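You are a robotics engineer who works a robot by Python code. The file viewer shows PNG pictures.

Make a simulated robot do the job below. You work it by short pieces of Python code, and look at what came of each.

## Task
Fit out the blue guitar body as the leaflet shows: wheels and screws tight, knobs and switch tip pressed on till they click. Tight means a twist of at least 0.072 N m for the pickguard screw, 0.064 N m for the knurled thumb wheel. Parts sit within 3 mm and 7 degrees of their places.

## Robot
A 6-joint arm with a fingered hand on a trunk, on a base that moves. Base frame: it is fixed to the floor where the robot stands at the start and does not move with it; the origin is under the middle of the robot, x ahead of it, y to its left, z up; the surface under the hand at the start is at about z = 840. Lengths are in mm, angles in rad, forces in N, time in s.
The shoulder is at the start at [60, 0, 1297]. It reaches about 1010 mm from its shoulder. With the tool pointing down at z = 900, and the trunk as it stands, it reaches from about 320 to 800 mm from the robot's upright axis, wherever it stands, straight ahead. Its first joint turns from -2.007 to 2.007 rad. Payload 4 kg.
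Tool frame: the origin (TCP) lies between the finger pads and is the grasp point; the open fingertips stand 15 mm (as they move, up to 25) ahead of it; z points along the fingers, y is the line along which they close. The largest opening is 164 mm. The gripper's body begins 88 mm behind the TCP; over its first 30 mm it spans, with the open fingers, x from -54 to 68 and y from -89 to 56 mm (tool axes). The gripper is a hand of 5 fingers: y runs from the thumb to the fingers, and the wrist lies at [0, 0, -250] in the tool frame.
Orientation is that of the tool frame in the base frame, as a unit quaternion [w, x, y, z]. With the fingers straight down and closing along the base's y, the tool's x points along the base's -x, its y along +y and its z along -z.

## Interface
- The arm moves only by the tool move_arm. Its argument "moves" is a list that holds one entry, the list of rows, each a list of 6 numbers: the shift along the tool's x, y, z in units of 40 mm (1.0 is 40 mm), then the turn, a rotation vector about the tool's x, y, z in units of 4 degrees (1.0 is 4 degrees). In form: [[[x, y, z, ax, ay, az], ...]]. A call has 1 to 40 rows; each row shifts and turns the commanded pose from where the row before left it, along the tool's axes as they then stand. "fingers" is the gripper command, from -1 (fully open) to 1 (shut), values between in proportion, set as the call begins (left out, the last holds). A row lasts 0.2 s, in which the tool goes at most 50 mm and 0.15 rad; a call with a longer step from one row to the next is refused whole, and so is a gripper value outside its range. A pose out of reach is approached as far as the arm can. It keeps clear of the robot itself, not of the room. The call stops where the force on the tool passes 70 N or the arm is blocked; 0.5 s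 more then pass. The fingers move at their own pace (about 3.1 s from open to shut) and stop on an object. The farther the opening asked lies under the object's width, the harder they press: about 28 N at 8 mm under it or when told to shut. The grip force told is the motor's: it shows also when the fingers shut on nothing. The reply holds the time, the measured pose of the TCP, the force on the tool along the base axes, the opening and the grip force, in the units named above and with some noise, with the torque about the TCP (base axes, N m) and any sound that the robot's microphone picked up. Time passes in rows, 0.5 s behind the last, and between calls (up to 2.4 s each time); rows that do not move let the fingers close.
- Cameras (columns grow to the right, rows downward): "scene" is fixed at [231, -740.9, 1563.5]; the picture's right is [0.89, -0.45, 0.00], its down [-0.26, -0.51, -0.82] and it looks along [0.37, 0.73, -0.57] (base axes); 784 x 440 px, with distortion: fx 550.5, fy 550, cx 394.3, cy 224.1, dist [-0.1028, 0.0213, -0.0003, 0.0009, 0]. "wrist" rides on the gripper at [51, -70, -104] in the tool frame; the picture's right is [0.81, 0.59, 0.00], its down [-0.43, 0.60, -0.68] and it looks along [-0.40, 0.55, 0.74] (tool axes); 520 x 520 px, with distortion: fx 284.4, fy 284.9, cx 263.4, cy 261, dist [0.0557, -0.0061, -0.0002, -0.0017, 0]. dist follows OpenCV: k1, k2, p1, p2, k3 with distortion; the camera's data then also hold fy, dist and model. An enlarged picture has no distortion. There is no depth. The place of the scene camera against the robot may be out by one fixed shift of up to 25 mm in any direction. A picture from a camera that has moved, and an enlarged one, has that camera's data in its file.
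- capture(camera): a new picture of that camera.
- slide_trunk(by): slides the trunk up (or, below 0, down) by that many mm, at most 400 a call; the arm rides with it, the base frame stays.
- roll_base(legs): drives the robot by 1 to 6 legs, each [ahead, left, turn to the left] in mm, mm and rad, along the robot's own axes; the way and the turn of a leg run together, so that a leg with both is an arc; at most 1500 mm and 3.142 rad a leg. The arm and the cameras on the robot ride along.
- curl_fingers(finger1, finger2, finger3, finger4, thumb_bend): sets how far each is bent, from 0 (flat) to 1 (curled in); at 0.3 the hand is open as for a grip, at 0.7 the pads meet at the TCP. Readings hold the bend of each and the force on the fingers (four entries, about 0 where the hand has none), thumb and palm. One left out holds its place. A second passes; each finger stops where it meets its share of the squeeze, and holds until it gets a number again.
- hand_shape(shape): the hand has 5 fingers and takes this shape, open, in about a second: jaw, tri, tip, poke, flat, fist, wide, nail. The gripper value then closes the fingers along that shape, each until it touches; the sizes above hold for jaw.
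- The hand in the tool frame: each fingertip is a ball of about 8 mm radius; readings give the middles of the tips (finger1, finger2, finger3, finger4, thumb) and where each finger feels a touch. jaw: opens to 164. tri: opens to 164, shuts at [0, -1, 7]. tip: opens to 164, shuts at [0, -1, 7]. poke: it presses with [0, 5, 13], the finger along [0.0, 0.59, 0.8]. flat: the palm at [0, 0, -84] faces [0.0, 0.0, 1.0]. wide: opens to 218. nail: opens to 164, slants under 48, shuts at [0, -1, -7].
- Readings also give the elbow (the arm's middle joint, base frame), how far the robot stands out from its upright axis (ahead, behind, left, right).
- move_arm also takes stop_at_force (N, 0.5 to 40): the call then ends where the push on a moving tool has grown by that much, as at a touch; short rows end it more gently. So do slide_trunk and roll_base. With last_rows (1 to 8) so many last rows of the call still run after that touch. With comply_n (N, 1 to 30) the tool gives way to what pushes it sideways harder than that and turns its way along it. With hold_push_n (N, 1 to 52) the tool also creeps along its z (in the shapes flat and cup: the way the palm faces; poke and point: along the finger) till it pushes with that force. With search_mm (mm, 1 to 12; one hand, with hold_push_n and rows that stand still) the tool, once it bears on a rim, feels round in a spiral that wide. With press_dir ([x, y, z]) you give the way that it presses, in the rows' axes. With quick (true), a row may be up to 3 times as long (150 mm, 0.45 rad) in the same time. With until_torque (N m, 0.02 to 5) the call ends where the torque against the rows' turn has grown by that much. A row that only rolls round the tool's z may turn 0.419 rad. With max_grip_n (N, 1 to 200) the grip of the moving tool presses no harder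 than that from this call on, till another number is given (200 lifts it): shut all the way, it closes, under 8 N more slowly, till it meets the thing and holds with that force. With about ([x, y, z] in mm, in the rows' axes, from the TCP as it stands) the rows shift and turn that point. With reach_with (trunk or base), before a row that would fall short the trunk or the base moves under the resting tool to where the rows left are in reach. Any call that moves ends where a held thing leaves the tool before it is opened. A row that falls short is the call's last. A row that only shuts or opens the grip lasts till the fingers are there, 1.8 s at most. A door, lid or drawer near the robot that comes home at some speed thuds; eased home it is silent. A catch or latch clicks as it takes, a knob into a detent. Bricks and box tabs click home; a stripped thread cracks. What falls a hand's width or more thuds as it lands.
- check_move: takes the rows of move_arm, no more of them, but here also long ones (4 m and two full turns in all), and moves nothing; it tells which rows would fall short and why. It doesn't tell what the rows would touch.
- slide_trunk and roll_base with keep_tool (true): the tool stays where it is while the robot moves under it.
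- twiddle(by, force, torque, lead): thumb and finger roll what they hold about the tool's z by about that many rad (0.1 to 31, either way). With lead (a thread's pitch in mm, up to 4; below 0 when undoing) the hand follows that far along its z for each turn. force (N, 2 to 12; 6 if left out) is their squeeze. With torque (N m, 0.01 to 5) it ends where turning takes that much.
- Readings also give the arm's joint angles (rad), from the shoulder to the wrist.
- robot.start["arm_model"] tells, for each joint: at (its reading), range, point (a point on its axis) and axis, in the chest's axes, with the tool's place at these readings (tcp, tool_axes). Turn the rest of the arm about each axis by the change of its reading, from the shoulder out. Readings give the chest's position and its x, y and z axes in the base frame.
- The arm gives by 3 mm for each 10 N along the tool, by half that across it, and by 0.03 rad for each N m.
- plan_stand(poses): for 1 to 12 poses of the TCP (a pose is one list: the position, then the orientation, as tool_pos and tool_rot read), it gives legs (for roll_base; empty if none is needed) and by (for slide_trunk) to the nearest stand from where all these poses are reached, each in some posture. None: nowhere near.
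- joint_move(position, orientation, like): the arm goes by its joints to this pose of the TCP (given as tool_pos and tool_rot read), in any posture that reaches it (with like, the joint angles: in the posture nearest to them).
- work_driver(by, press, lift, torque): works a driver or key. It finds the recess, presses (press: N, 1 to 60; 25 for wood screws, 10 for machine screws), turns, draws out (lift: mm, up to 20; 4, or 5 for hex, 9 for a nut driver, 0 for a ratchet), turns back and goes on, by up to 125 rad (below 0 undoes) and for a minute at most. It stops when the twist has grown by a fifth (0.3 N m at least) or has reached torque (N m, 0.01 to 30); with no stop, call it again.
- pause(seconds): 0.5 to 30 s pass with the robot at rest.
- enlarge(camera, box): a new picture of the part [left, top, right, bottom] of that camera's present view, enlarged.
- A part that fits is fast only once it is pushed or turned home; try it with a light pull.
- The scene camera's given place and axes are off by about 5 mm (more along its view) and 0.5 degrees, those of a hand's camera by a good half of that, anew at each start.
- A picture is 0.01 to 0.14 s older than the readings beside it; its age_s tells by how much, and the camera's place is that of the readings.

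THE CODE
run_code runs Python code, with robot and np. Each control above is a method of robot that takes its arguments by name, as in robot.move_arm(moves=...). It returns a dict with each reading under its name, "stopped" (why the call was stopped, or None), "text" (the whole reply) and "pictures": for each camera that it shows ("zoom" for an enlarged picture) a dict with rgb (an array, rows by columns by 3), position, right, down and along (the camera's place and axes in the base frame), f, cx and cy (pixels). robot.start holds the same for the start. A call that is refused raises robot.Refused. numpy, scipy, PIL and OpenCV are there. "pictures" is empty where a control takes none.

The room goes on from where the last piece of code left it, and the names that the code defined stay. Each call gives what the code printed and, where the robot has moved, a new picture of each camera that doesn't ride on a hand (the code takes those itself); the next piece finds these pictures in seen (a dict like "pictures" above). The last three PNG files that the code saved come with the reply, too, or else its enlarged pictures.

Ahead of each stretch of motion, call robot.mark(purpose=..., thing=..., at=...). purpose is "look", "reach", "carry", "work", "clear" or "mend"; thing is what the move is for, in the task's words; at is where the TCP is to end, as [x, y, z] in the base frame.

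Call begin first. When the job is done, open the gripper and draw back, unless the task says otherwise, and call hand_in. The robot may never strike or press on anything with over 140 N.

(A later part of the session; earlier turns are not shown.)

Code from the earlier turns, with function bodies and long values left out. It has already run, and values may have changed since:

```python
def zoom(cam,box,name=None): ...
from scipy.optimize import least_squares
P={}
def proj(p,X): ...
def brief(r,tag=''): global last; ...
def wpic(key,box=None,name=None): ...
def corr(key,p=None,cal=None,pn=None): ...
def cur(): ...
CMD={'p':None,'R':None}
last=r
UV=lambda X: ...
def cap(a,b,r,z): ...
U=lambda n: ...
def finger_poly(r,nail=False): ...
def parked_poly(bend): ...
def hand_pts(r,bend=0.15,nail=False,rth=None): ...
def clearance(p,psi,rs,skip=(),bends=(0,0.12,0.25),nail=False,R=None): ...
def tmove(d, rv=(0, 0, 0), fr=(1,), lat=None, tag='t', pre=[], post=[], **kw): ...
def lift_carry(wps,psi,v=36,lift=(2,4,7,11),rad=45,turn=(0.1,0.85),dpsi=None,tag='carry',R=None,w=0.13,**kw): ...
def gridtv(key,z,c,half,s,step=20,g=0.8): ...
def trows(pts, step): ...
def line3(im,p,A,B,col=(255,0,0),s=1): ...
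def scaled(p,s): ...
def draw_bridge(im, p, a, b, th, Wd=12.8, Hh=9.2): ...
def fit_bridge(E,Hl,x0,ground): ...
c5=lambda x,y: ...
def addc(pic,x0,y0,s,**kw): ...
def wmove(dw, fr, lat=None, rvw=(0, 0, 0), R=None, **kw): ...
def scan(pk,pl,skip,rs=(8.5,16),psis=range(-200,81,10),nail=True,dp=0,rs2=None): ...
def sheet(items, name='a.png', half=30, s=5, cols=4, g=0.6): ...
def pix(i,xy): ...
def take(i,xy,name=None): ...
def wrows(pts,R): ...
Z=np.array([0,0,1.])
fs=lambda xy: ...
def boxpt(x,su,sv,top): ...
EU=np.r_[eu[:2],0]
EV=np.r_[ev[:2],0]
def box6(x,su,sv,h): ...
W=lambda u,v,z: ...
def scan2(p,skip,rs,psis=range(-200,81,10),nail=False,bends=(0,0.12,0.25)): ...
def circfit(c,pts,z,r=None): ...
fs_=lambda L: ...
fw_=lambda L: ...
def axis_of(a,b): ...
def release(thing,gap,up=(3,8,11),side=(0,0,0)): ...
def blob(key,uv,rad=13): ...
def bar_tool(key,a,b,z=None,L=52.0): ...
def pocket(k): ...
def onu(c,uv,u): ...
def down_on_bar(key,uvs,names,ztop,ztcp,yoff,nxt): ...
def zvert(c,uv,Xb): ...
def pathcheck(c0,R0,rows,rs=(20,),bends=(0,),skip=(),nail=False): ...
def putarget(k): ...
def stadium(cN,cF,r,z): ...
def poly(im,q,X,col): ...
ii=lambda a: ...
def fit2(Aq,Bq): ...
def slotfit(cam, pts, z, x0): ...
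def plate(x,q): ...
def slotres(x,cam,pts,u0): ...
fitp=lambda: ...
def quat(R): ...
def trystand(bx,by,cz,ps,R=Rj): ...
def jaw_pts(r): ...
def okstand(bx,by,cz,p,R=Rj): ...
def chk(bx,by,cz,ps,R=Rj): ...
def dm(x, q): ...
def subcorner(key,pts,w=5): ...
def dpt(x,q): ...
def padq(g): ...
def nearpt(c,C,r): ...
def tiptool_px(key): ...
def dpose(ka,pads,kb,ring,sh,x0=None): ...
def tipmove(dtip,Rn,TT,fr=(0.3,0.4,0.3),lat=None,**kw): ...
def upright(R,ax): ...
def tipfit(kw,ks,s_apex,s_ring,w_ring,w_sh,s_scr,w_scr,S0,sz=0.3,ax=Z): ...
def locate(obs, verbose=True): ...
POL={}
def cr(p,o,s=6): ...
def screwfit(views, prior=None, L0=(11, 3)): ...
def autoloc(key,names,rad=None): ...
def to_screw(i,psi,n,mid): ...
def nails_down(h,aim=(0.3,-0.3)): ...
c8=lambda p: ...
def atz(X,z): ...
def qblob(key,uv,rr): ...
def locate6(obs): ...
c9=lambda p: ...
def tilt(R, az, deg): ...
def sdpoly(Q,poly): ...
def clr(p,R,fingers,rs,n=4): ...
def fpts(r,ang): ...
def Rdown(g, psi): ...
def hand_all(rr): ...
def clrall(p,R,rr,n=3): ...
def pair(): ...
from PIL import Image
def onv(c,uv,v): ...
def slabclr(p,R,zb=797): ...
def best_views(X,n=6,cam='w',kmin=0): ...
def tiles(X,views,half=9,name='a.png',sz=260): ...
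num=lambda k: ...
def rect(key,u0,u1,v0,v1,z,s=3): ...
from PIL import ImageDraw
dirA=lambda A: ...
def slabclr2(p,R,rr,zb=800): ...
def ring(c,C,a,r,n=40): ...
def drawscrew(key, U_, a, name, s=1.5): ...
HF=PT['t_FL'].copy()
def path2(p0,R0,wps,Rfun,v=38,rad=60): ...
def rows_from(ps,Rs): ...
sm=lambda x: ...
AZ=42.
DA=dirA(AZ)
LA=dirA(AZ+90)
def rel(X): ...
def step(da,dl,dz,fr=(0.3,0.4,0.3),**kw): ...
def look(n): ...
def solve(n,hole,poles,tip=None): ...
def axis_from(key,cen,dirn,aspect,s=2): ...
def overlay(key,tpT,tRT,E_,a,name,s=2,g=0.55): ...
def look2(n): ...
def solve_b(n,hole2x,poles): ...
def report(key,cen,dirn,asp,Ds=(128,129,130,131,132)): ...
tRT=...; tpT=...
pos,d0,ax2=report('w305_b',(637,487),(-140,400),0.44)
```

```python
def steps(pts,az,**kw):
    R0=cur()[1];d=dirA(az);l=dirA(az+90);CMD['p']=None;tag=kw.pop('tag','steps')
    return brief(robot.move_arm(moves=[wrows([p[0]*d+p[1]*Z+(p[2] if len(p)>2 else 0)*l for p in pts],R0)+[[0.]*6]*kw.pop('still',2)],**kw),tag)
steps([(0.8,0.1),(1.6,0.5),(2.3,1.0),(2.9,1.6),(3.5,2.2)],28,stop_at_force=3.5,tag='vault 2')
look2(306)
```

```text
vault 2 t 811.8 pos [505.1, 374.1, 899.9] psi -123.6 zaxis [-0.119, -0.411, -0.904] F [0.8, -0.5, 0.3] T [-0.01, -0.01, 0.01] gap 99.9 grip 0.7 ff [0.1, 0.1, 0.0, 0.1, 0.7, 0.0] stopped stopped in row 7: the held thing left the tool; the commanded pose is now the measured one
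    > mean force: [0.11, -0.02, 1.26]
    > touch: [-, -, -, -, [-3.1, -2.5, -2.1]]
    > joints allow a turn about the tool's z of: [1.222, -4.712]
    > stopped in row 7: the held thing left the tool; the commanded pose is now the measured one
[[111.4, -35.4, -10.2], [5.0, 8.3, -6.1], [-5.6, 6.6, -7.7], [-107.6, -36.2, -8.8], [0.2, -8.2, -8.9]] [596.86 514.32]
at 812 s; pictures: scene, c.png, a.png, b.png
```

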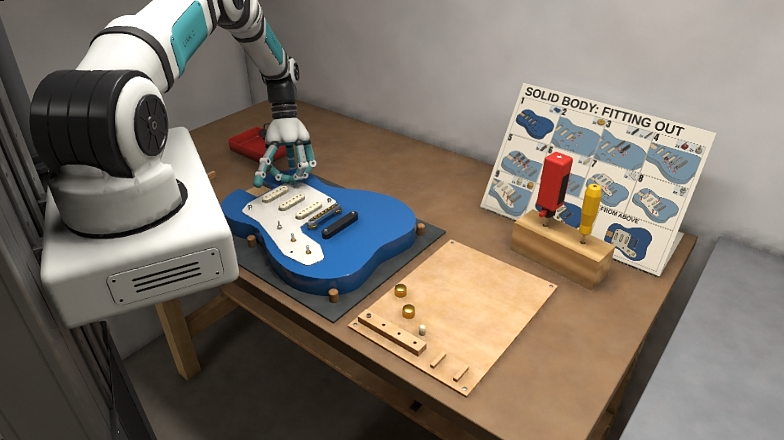

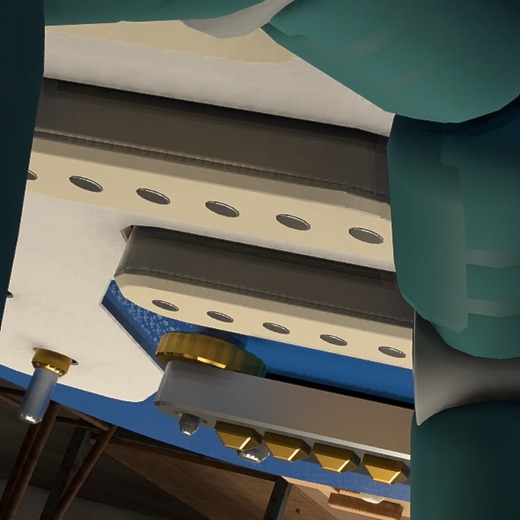

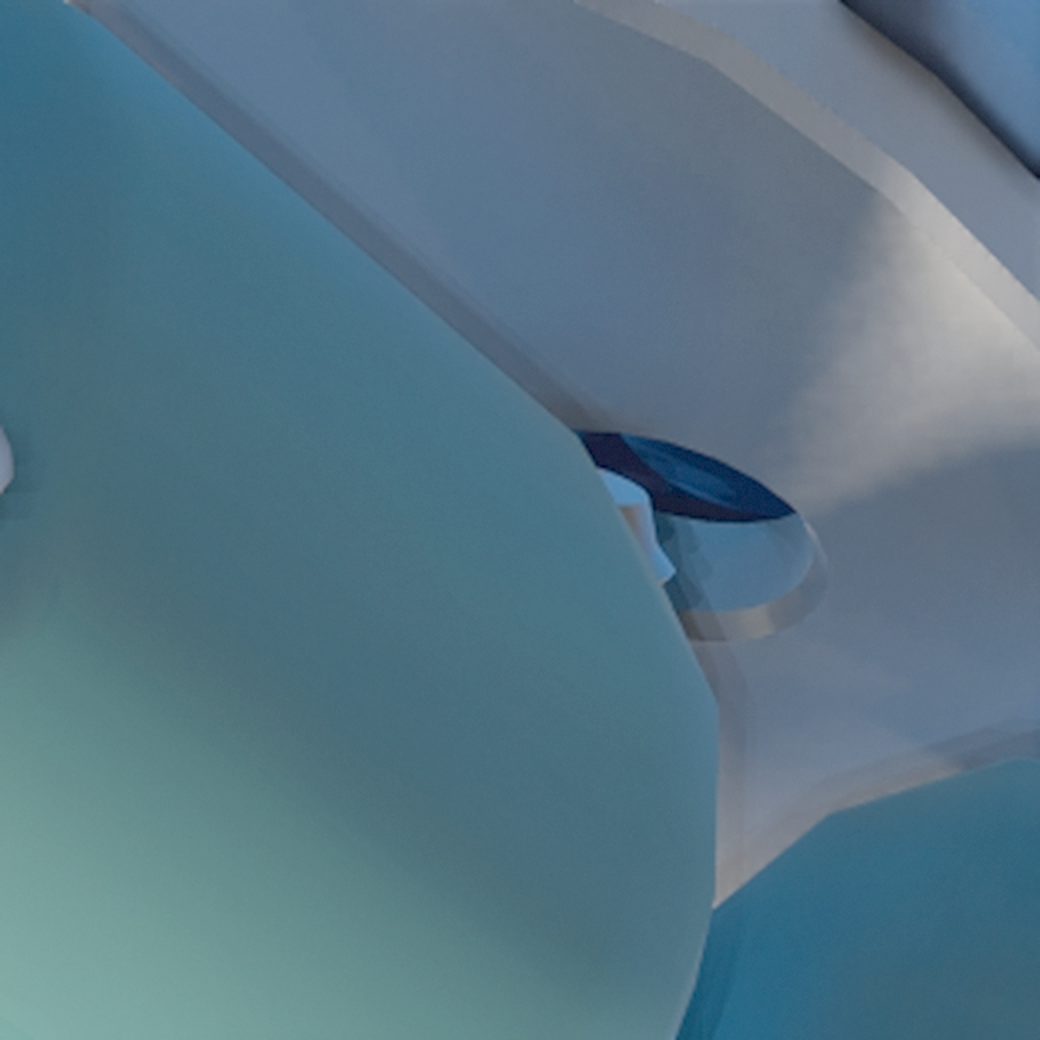

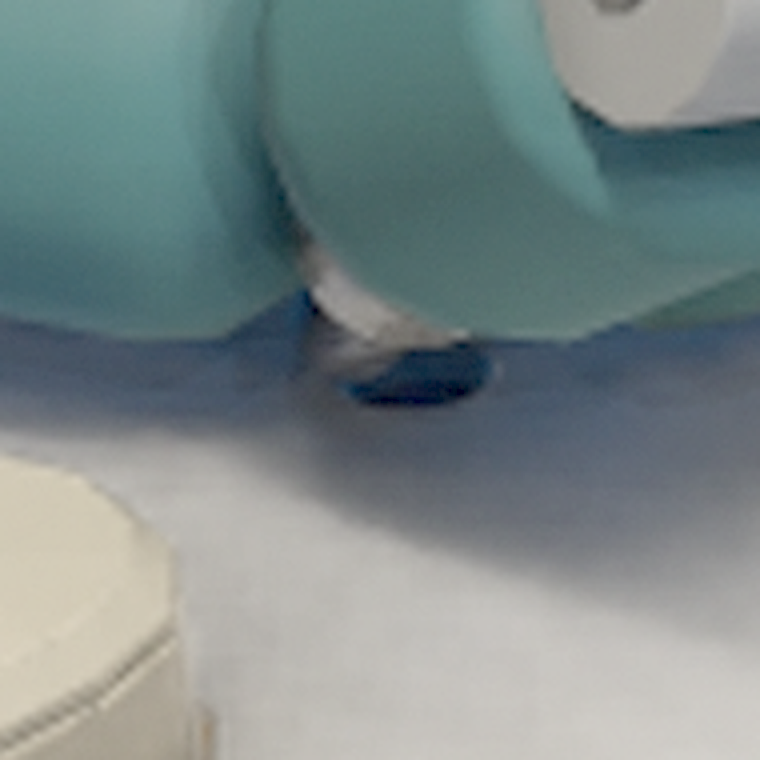

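```python
tpT,tRT=solve_b(306,(645,533),dict(B1=(85,184),B2=(153,196),B3=(222,209),B4=(293,222),B5=(366,236),A0=(165,306),A1=(221,317),A2=(277,328),A3=(333,340),A4=(392,352)))
pos,d0,ax2=report('w306_b',(563,480),(-100,400),0.36)
overlay('w306_b',tpT,tRT,pos+d0*130,ax2,'a.png')
def overlay_s(key,hole_px,Ew,aw,name,box=(320,140,510,330),s=4):
    c=corr(key);off=np.array(hole_px)-proj(c,HF)
    im=Image.fromarray(np.clip((P[key]['rgb']/255.)**0.55*255,0,255).astype(np.uint8)).crop(box);im=im.resize((im.width*s,im.height*s),Image.LANCZOS);d=ImageDraw.Draw(im)
    f_=lambda q:[tuple(x) for x in (q+off-box[:2]+0.5)*s]
    for tt,r_ in((0,1.7),(-1.1,2.45),(-9.9,4.5),(-13.5,4.5)): d.line(f_(ring(c,Ew+aw*tt,aw,r_)),fill=(255,0,0))
    d.line(f_(ring(c,HF-0.3*Z,Z,3.0)),fill=(0,255,0));im.save(name);print('off',off)
HS=(320+416/4-0.5,140+369/4-0.5)
overlay_s('s306',HS,tpT+tRT@(pos+d0*130),tRT@ax2,'b.png')
```

```text
true TCP [124.52 614.79 898.94] shift [-0.2  -0.54  0.14  3.84 -1.08 -7.03] res 0.31
TCP [-2.99 -0.69  7.64]
tool droop 14.3 yaw -40.3 world az 15.5 elev 37.4
128 tool end [ 8.06 -6.81 -0.48] head [-0.8   0.72 -3.45] rel end [ 6.11 -4.54  3.89] head [-2.42 -0.29 11.19]
129 tool end [ 7.71 -6.34  0.33] head [-1.15  1.19 -2.64] rel end [ 5.32 -4.2   3.37] head [-3.2   0.05 10.66]
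130 tool end [ 7.35 -5.86  1.14] head [-1.51  1.66 -1.84] rel end [ 4.54 -3.87  2.85] head [-3.99  0.38 10.14]
131 tool end [ 6.99 -5.39  1.94] head [-1.87  2.13 -1.03] rel end [ 3.76 -3.53  2.33] head [-4.77  0.72  9.62]
132 tool end [ 6.64 -4.92  2.75] head [-2.22  2.61 -0.23] rel end [ 2.97 -3.19  1.81] head [-5.56  1.06  9.1 ]
off [-4.23  0.72]
at 812 s; pictures: a.png, b.png
```

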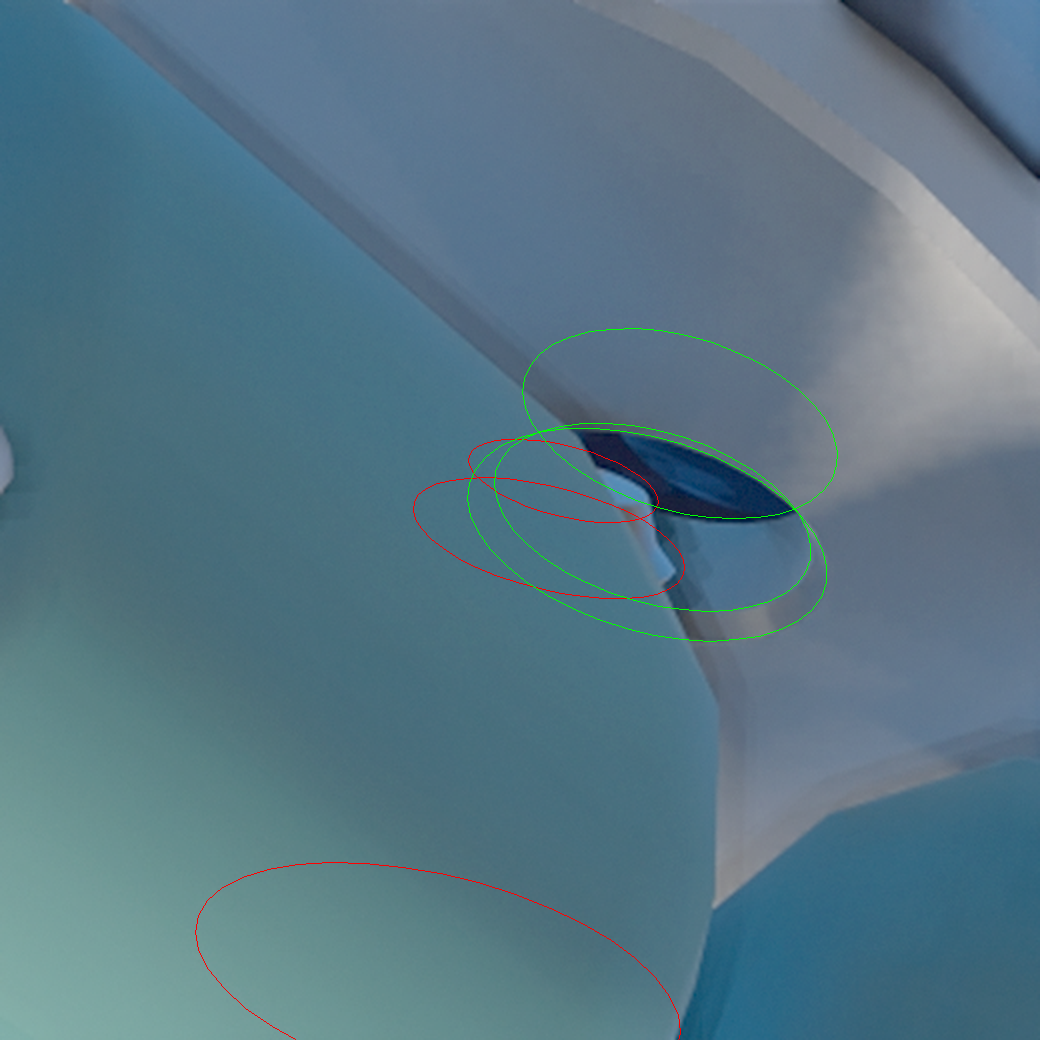

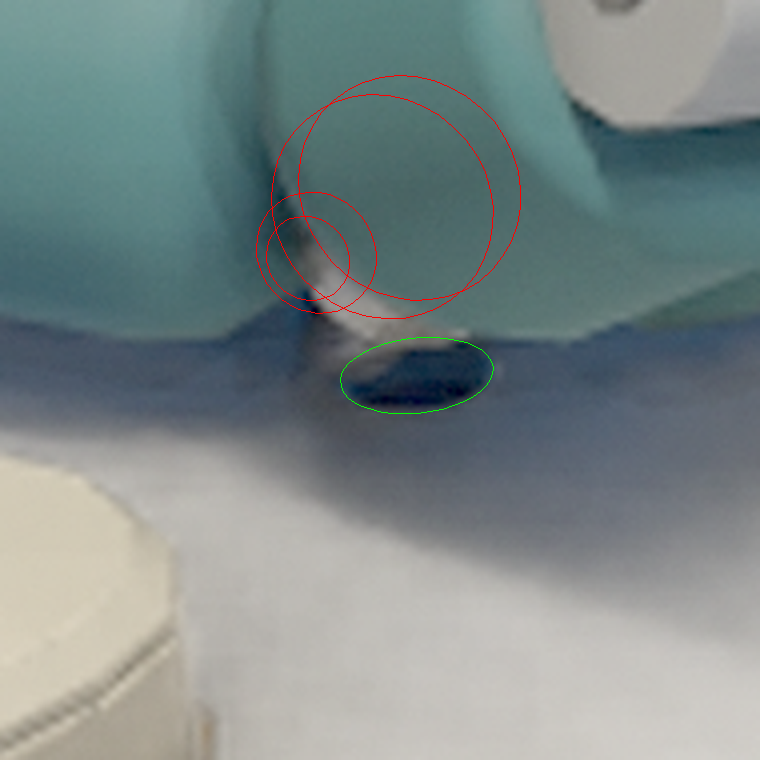

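```python
robot.mark(purpose='mend',thing='pickguard screw',at=[float(a) for a in tpT-3*DA+3*LA-1.5*Z])
steps([(-0.7,0,0.7),(-1.5,0,1.5),(-2.3,-0.2,2.3),(-2.9,-0.7,2.9),(-3.2,-1.3,3.1)],AZ,stop_at_force=3.0,tag='back to hole',still=3)
look2(307)
```

```text
back to hole t 813.6 pos [507.7, 369.3, 900.0] psi -123.6 zaxis [-0.119, -0.411, -0.904] F [-0.1, -0.4, 0.4] T [-0.02, -0.01, 0.01] gap 99.9 grip 2.3 ff [0.0, 0.0, 2.1, 0.1, 1.2, 0.1] stopped None
    > mean force: [0.05, -0.01, 0.9]
    > touch: [-, -, [-2.7, 4.4, -7.2], -, [-1.6, -2.0, -3.4]]
    > joints allow a turn about the tool's z of: [1.222, -4.712]
[[111.4, -35.4, -10.2], [4.9, 7.4, -8.7], [-6.4, 6.8, -9.7], [-107.6, -36.2, -8.8], [0.2, -8.2, -8.9]] [583.64 415.98]
at 814 s; pictures: scene, c.png, a.png, b.png
```

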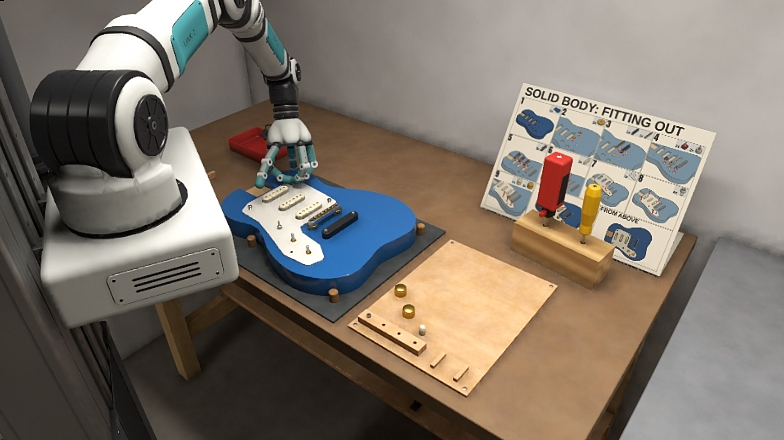

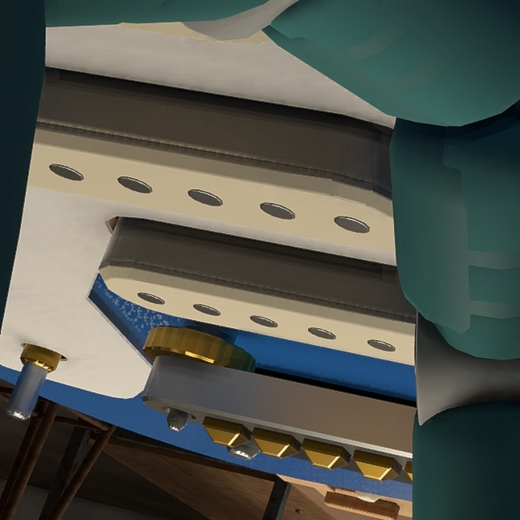

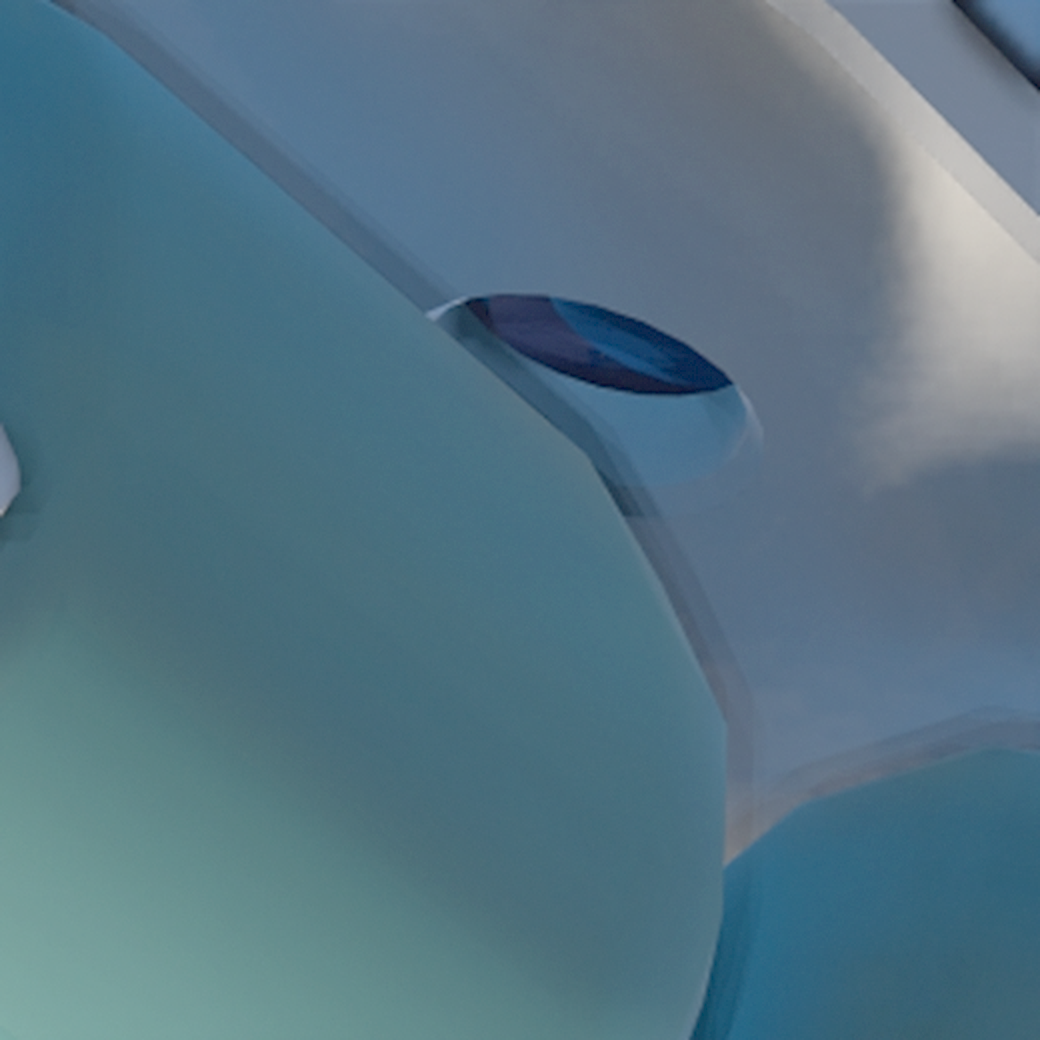

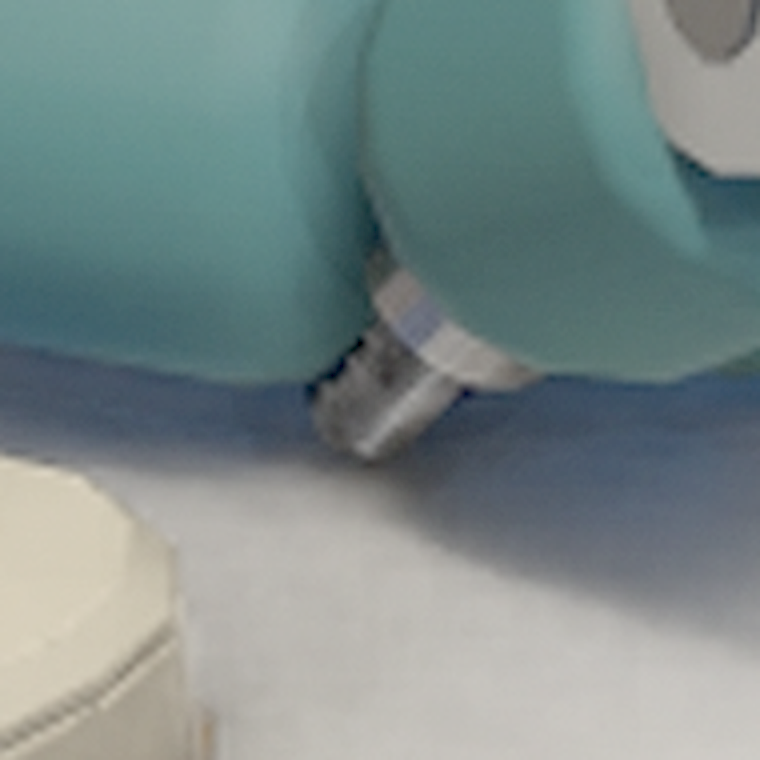

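```python
tpT,tRT=solve_b(307,(588,404),dict(B1=(66,172),B2=(135,185),B3=(205,198),B4=(277,211),B5=(351,224),A0=(150,298),A1=(206,310),A2=(263,322),A3=(322,333),A4=(381,345)))
ims=[]
for i in range(4): ims.append(zoom('scene',(284,180,296,187))['rgb'].astype(float))
P['s307']['rgb']=np.mean(ims,0).astype(np.uint8)
im=Image.fromarray(P['s307']['rgb'][185:275,380:470]).resize((900,900),Image.BICUBIC);Image.fromarray(np.clip((np.array(im)/255.)**0.6*255,0,255).astype(np.uint8)).save('b.png')
wpic('w307_c',(225,215,295,285));im=Image.fromarray(P['w307_c']['rgb']).resize((780,780),Image.LANCZOS);Image.fromarray(np.clip((np.array(im)/255.)**0.5*255,0,255).astype(np.uint8)).save('a.png')
```

```text
true TCP [119.21 614.78 898.09] shift [ 0.27 -0.53  0.6   4.89 -1.34 -3.39] res 0.36
TCP [-6.94  2.86  6.79]
at 814 s; pictures: b.png, a.png
```

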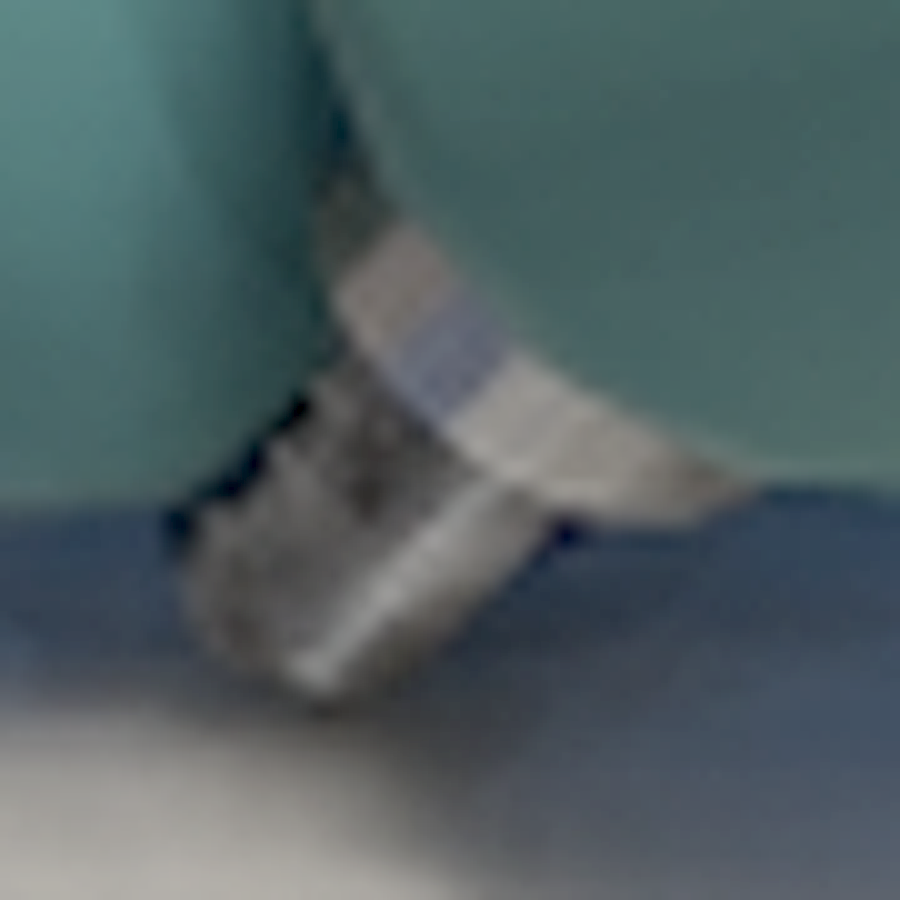

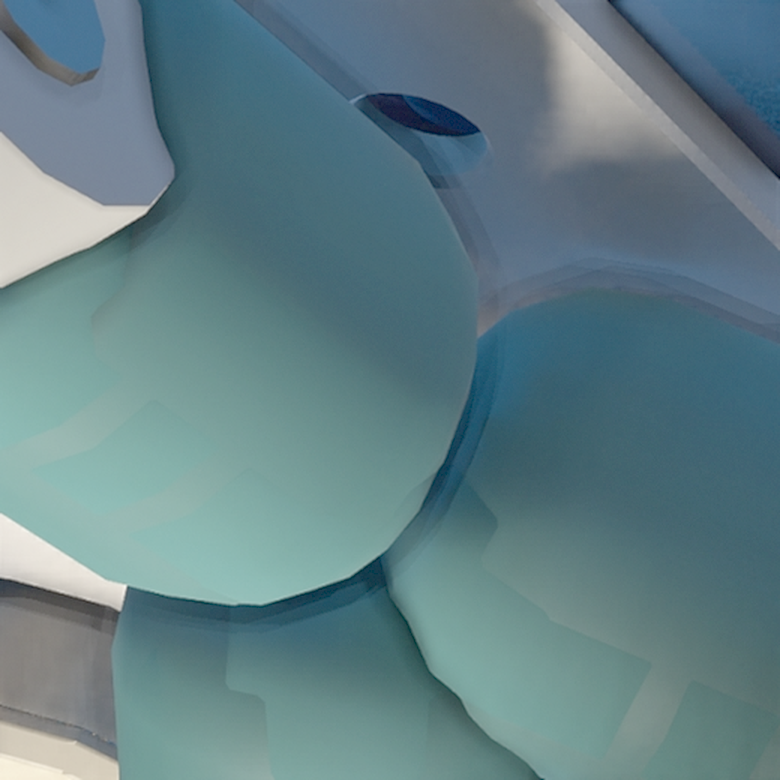

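```python
cs=corr('s307');offS=np.array(HS)-proj(cs,HF)
cv=lambda pts:np.array(pts,float)/10+[380,185]-0.5-offS
rim=cv([(318,215),(330,290),(380,372),(440,432),(520,492),(560,507),(690,527)]);redge=cv([(555,520),(400,675)]);tipo=cv([(185,590),(215,650),(270,690),(320,705)])
def geo(x):
    a=np.cos(x[3])*(np.cos(x[2])*DA+np.sin(x[2])*LA)-np.sin(x[3])*Z;E=HF+x[0]*DA+x[1]*LA+Z*(2.1*np.cos(x[3])+0.1);return E,a
def res(x):
    E,a=geo(x);r1=ring(cs,E-9.9*a,a,4.5,200);r2=np.vstack([ring(cs,E,a,1.7,100),ring(cs,E-1.1*a,a,2.45,100)])
    from scipy.spatial import ConvexHull
    hull=ConvexHull(np.vstack([r2,ring(cs,E-9.9*a,a,2.45,100)]));sd=lambda p:(hull.equations[:,:2]@p+hull.equations[:,2]).max()
    return np.r_[[np.linalg.norm(r1-p,axis=1).min() for p in rim],[sd(p) for p in redge],[sd(p) for p in tipo]]
best=[]
for az0 in(-0.5,-1,-1.5):
  for el in(0.7,1.0):
    s=least_squares(res,[-7,-3,az0,el],diff_step=1e-2);best.append((s.cost,s.x))
for c_,x in sorted(best,key=lambda b:b[0])[:3]: print(round(c_,2),x[:2],np.degrees(x[2:]))
x=sorted(best,key=lambda b:b[0])[0][1];Ew,aw=geo(x)
print('head rel',rel(Ew-12*aw),'head tool',tRT.T@(Ew-12*aw-tpT),'axis tool',tRT.T@aw)
overlay_s('s307',HS,Ew,aw,'b.png',box=(370,175,480,285),s=8)
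```

```text
1.79 [-6.11 -2.57] [-56.01  48.12]
1.79 [-6.15 -2.55] [-55.95  48.27]
1.81 [-6.12 -2.55] [-55.83  48.19]
head rel [-10.59   4.07  10.44] head tool [-4.21  2.72 -1.74] axis tool [ 0.44 -0.74  0.51]
off [-4.23  0.72]
at 814 s; pictures: b.png
```

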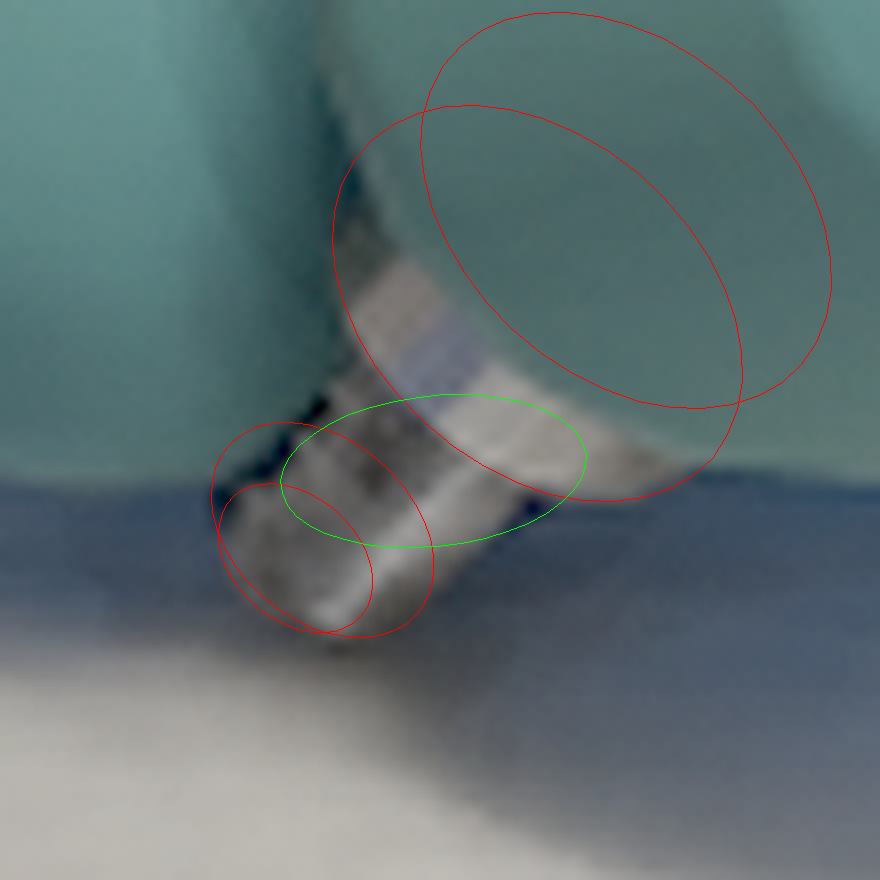

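```python
robot.mark(purpose='mend',thing='pickguard screw',at=[float(a) for a in tpT+6.7*DA+1.7*LA])
steps([(0.3,0.7,0),(1.3,1.1,0.3),(2.6,1.1,0.6),(4.0,1.0,1.0),(5.3,0.9,1.3),(6.3,0.7,1.5)],AZ,stop_at_force=3.0,tag='tip to hole',still=2)
def look3(n,box=(370,160,490,280)):
    wpic('w%d_p'%n,(160,255,260,335),'c.png');wpic('w%d_b'%n,(225,200,295,270))
    im=Image.fromarray(P['w%d_b'%n]['rgb']).resize((1040,1040),Image.LANCZOS);Image.fromarray(np.clip((np.array(im)/255.)**0.55*255,0,255).astype(np.uint8)).save('a.png')
    P['s%d'%n]=dict(zoom('scene',(284,180,296,187)));P['s%d'%n]['rgb']=np.mean([P['s%d'%n]['rgb']]+[zoom('scene',(284,180,296,187))['rgb'] for i in range(2)],0).astype(np.uint8)
    im=Image.fromarray(P['s%d'%n]['rgb']).crop(box);im=im.resize((im.width*8,im.height*8),Image.BICUBIC);Image.fromarray(np.clip((np.array(im)/255.)**0.6*255,0,255).astype(np.uint8)).save('b.png')
    print(last['fingertips'],'hole in wrist',proj(corr('w%d_b'%n),HF)*2,'in scene',(np.array(HS)-box[:2]+0.5)*8)
look3(308)
```

```text
tip to hole t 814.8 pos [507.6, 370.4, 900.7] psi -123.6 zaxis [-0.119, -0.411, -0.904] F [-0.2, 0.2, 0.5] T [0.03, 0.01, 0.0] gap 99.9 grip 0.1 ff [0.1, 0.1, 0.0, 0.1, 0.9, 0.0] stopped stopped in row 4: the held thing left the tool; the commanded pose is now the measured one
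    > touch: [-, -, -, -, [-3.4, -1.4, -2.5]]
    > joints allow a turn about the tool's z of: [1.222, -4.712]
    > stopped in row 4: the held thing left the tool; the commanded pose is now the measured one
[[111.4, -35.4, -10.2], [4.9, 7.4, -8.7], [-6.4, 6.8, -9.7], [-107.6, -36.2, -8.8], [0.2, -8.2, -8.9]] hole in wrist [554.32 414.42] in scene [432. 578.]
at 815 s; pictures: scene, c.png, a.png, b.png
```

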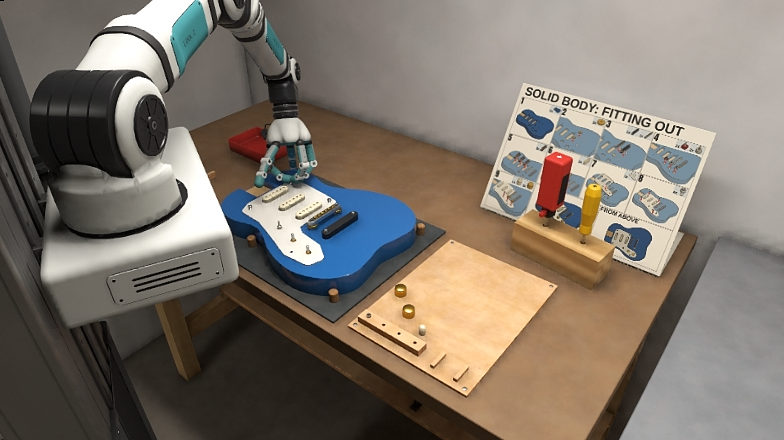

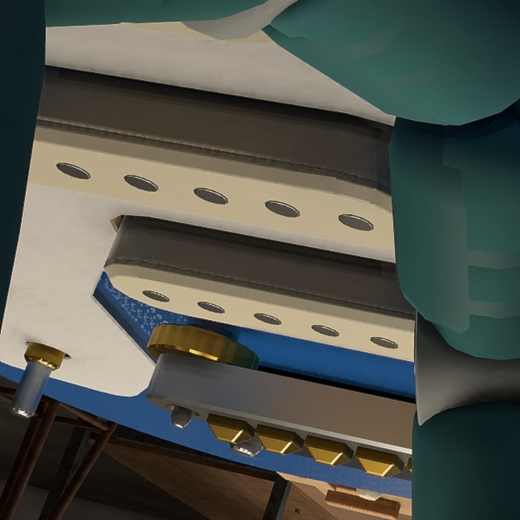

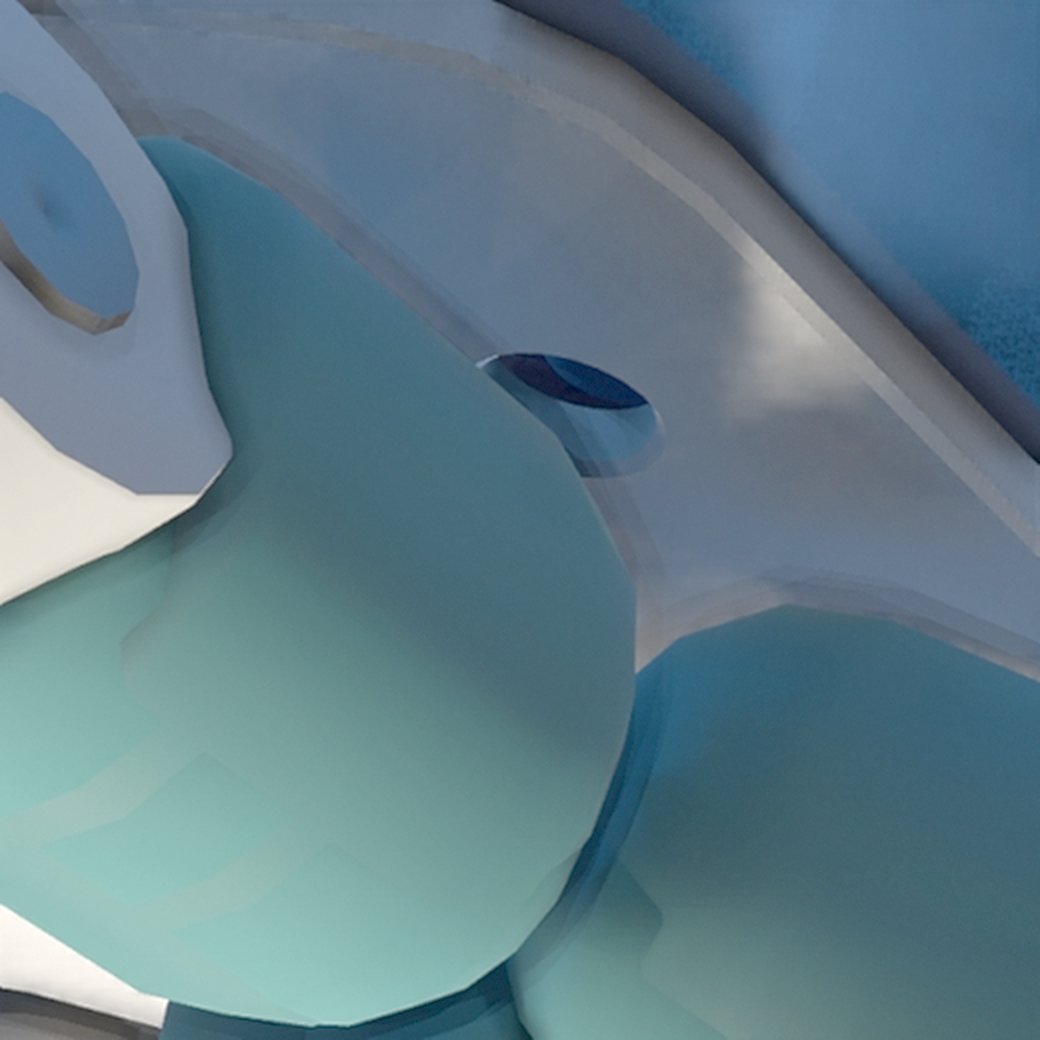

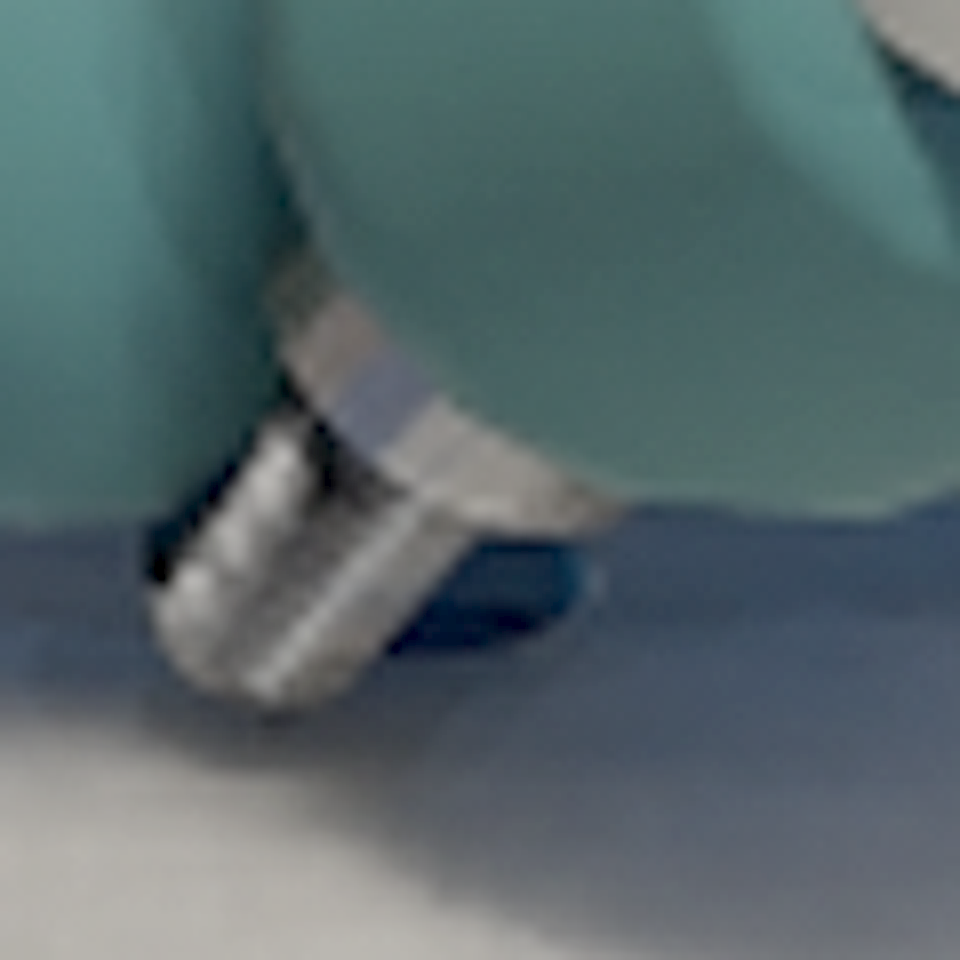

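```python
steps([(1.0,0.2,0.6),(2.2,0.2,1.2),(3.4,0.1,1.8),(4.4,0,2.3),(5.0,-0.2,2.6)],AZ,stop_at_force=3.0,tag='tip to hole',still=2)
look3(309)
```

```text
tip to hole t 816.5 pos [511.1, 374.4, 898.9] psi -123.6 zaxis [-0.119, -0.411, -0.904] F [0.1, -0.4, 0.3] T [-0.01, 0.03, -0.01] gap 99.9 grip 0.6 ff [0.0, 0.0, 0.1, 0.1, 1.0, 0.0] stopped None
    > mean force: [-0.07, -0.42, 0.04]
    > touch: [-, -, -, -, [-2.9, -2.1, -2.6]]
    > joints allow a turn about the tool's z of: [1.222, -4.712]
[[111.4, -35.4, -10.2], [4.9, 7.4, -8.7], [-6.4, 6.8, -9.7], [-107.6, -36.2, -8.8], [0.2, -8.2, -8.9]] hole in wrist [413.65 448.38] in scene [432. 578.]
at 816 s; pictures: scene, c.png, a.png, b.png
```

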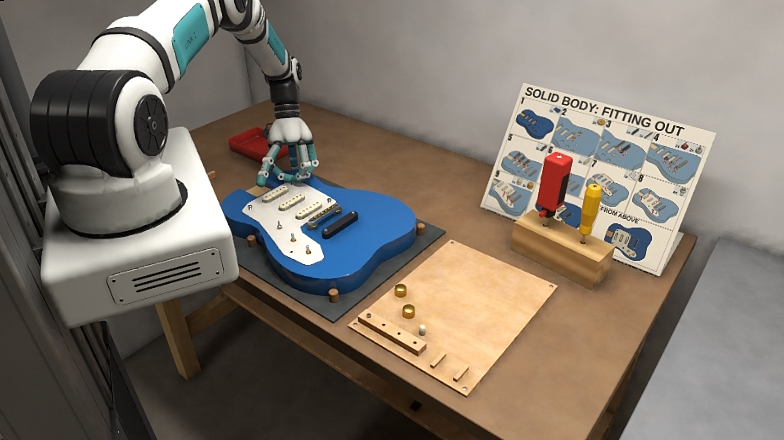

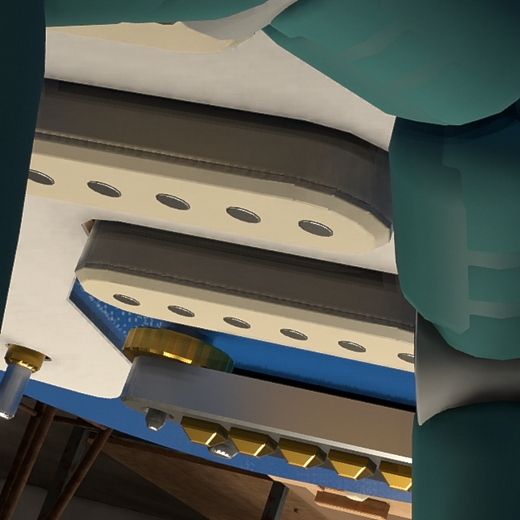

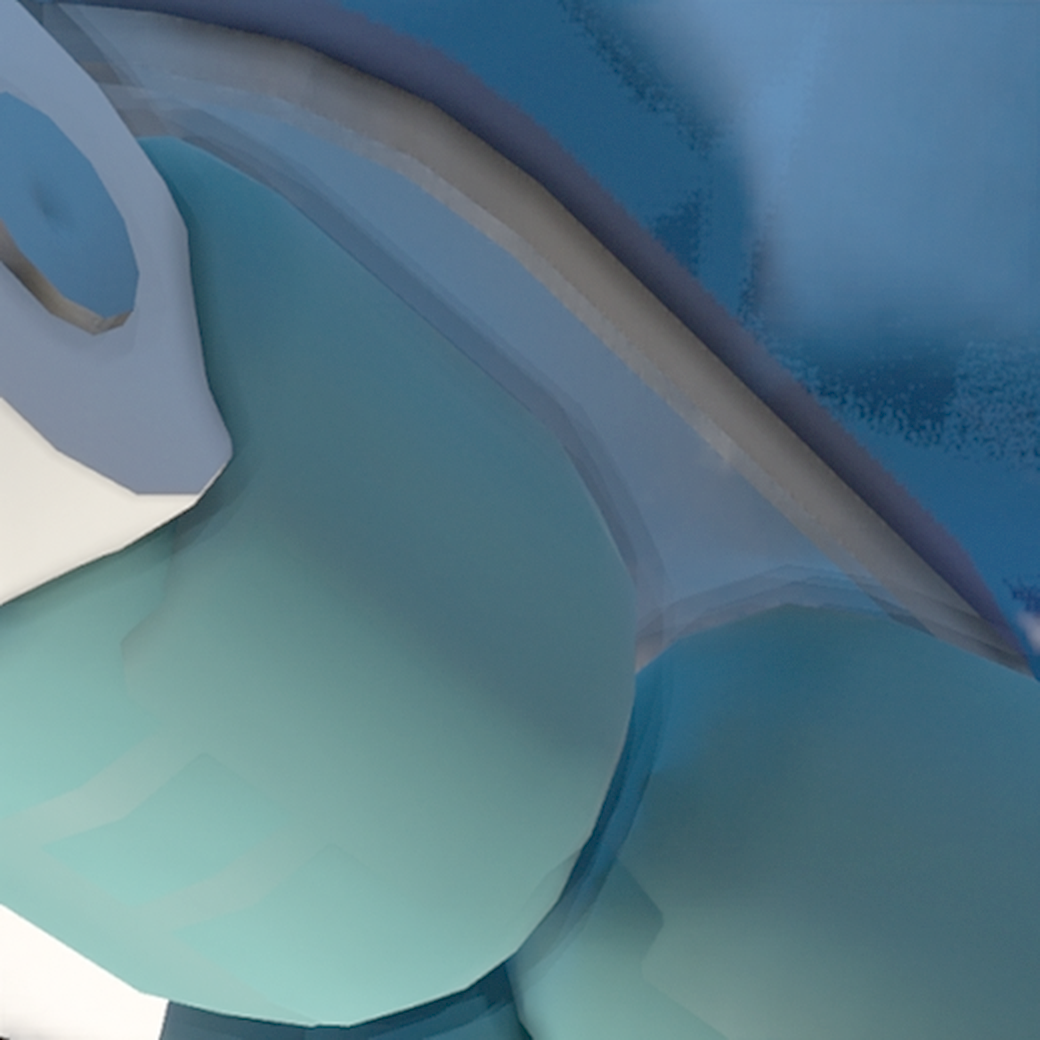

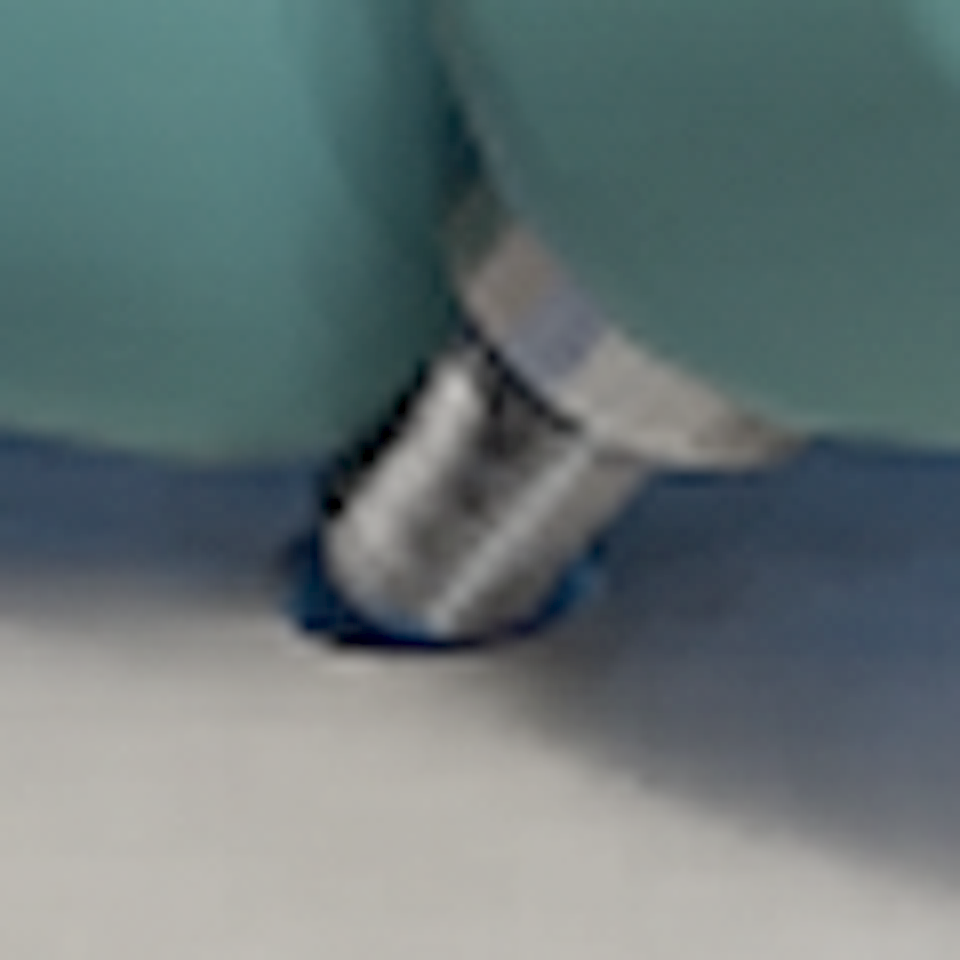

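```python
SE2=tRT.T@(Ew-tpT);SA2=tRT.T@aw;tp307=tpT.copy()
def solve_p(n,poles):
    obs=[('w%d_p'%n,uv,POL[k]) for k,uv in poles.items()]
    tpT,tRT=locate6(obs);print('TCP',rel(tpT));return tpT,tRT
# same landmarks in both pictures, to take out their bias
pa=dict(B1=(66,172),B2=(135,185),B3=(205,198),B4=(277,211),B5=(351,224),A0=(150,298),A1=(206,310),A2=(263,322),A3=(322,333),A4=(381,345))
pb=dict(B1=(38,177),B2=(104,189),B3=(173,202),B4=(243,215),B5=(316,228),A0=(126,300),A1=(181,311),A2=(237,323),A3=(294,334),A4=(352,346))
c=corr('w307_p');ta,_=locate([('w307_p',uv,POL[k]) for k,uv in pa.items()]);tb,_=locate([('w309_p',uv,POL[k]) for k,uv in pb.items()])
print('moved by',rel(HF+tb-ta),'readings',rel(HF+P['w309_p']['tp']-P['w307_p']['tp']))
for d in(tb-ta,P['w309_p']['tp']-P['w307_p']['tp']): print('tip',rel(Ew+d))
print('scene shift px',proj(cs,Ew+tb-ta)-proj(cs,Ew),'observed',(np.array([443,630])/8+[370,160])-(np.array([318,680])/10+[380,185]))
overlay_s('s309',HS,Ew+tb-ta,aw,'b.png',box=(370,160,490,280),s=8)
```

```text
true TCP [119.88 614.69 897.71] shift [-0.42  0.3  -0.35] res 0.31
true TCP [123.34 620.78 897.47] shift [ 0.24 -0.01 -1.28] res 0.26
moved by [ 6.65  2.21 -0.24] readings [ 5.87  1.77 -1.1 ]
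tip [ 0.53 -0.36  1.26]
tip [-0.25 -0.8   0.4 ]
scene shift px [ 13.84 -20.91] observed [ 13.57 -14.25]
off [-4.23  0.72]
at 816 s; pictures: b.png
```

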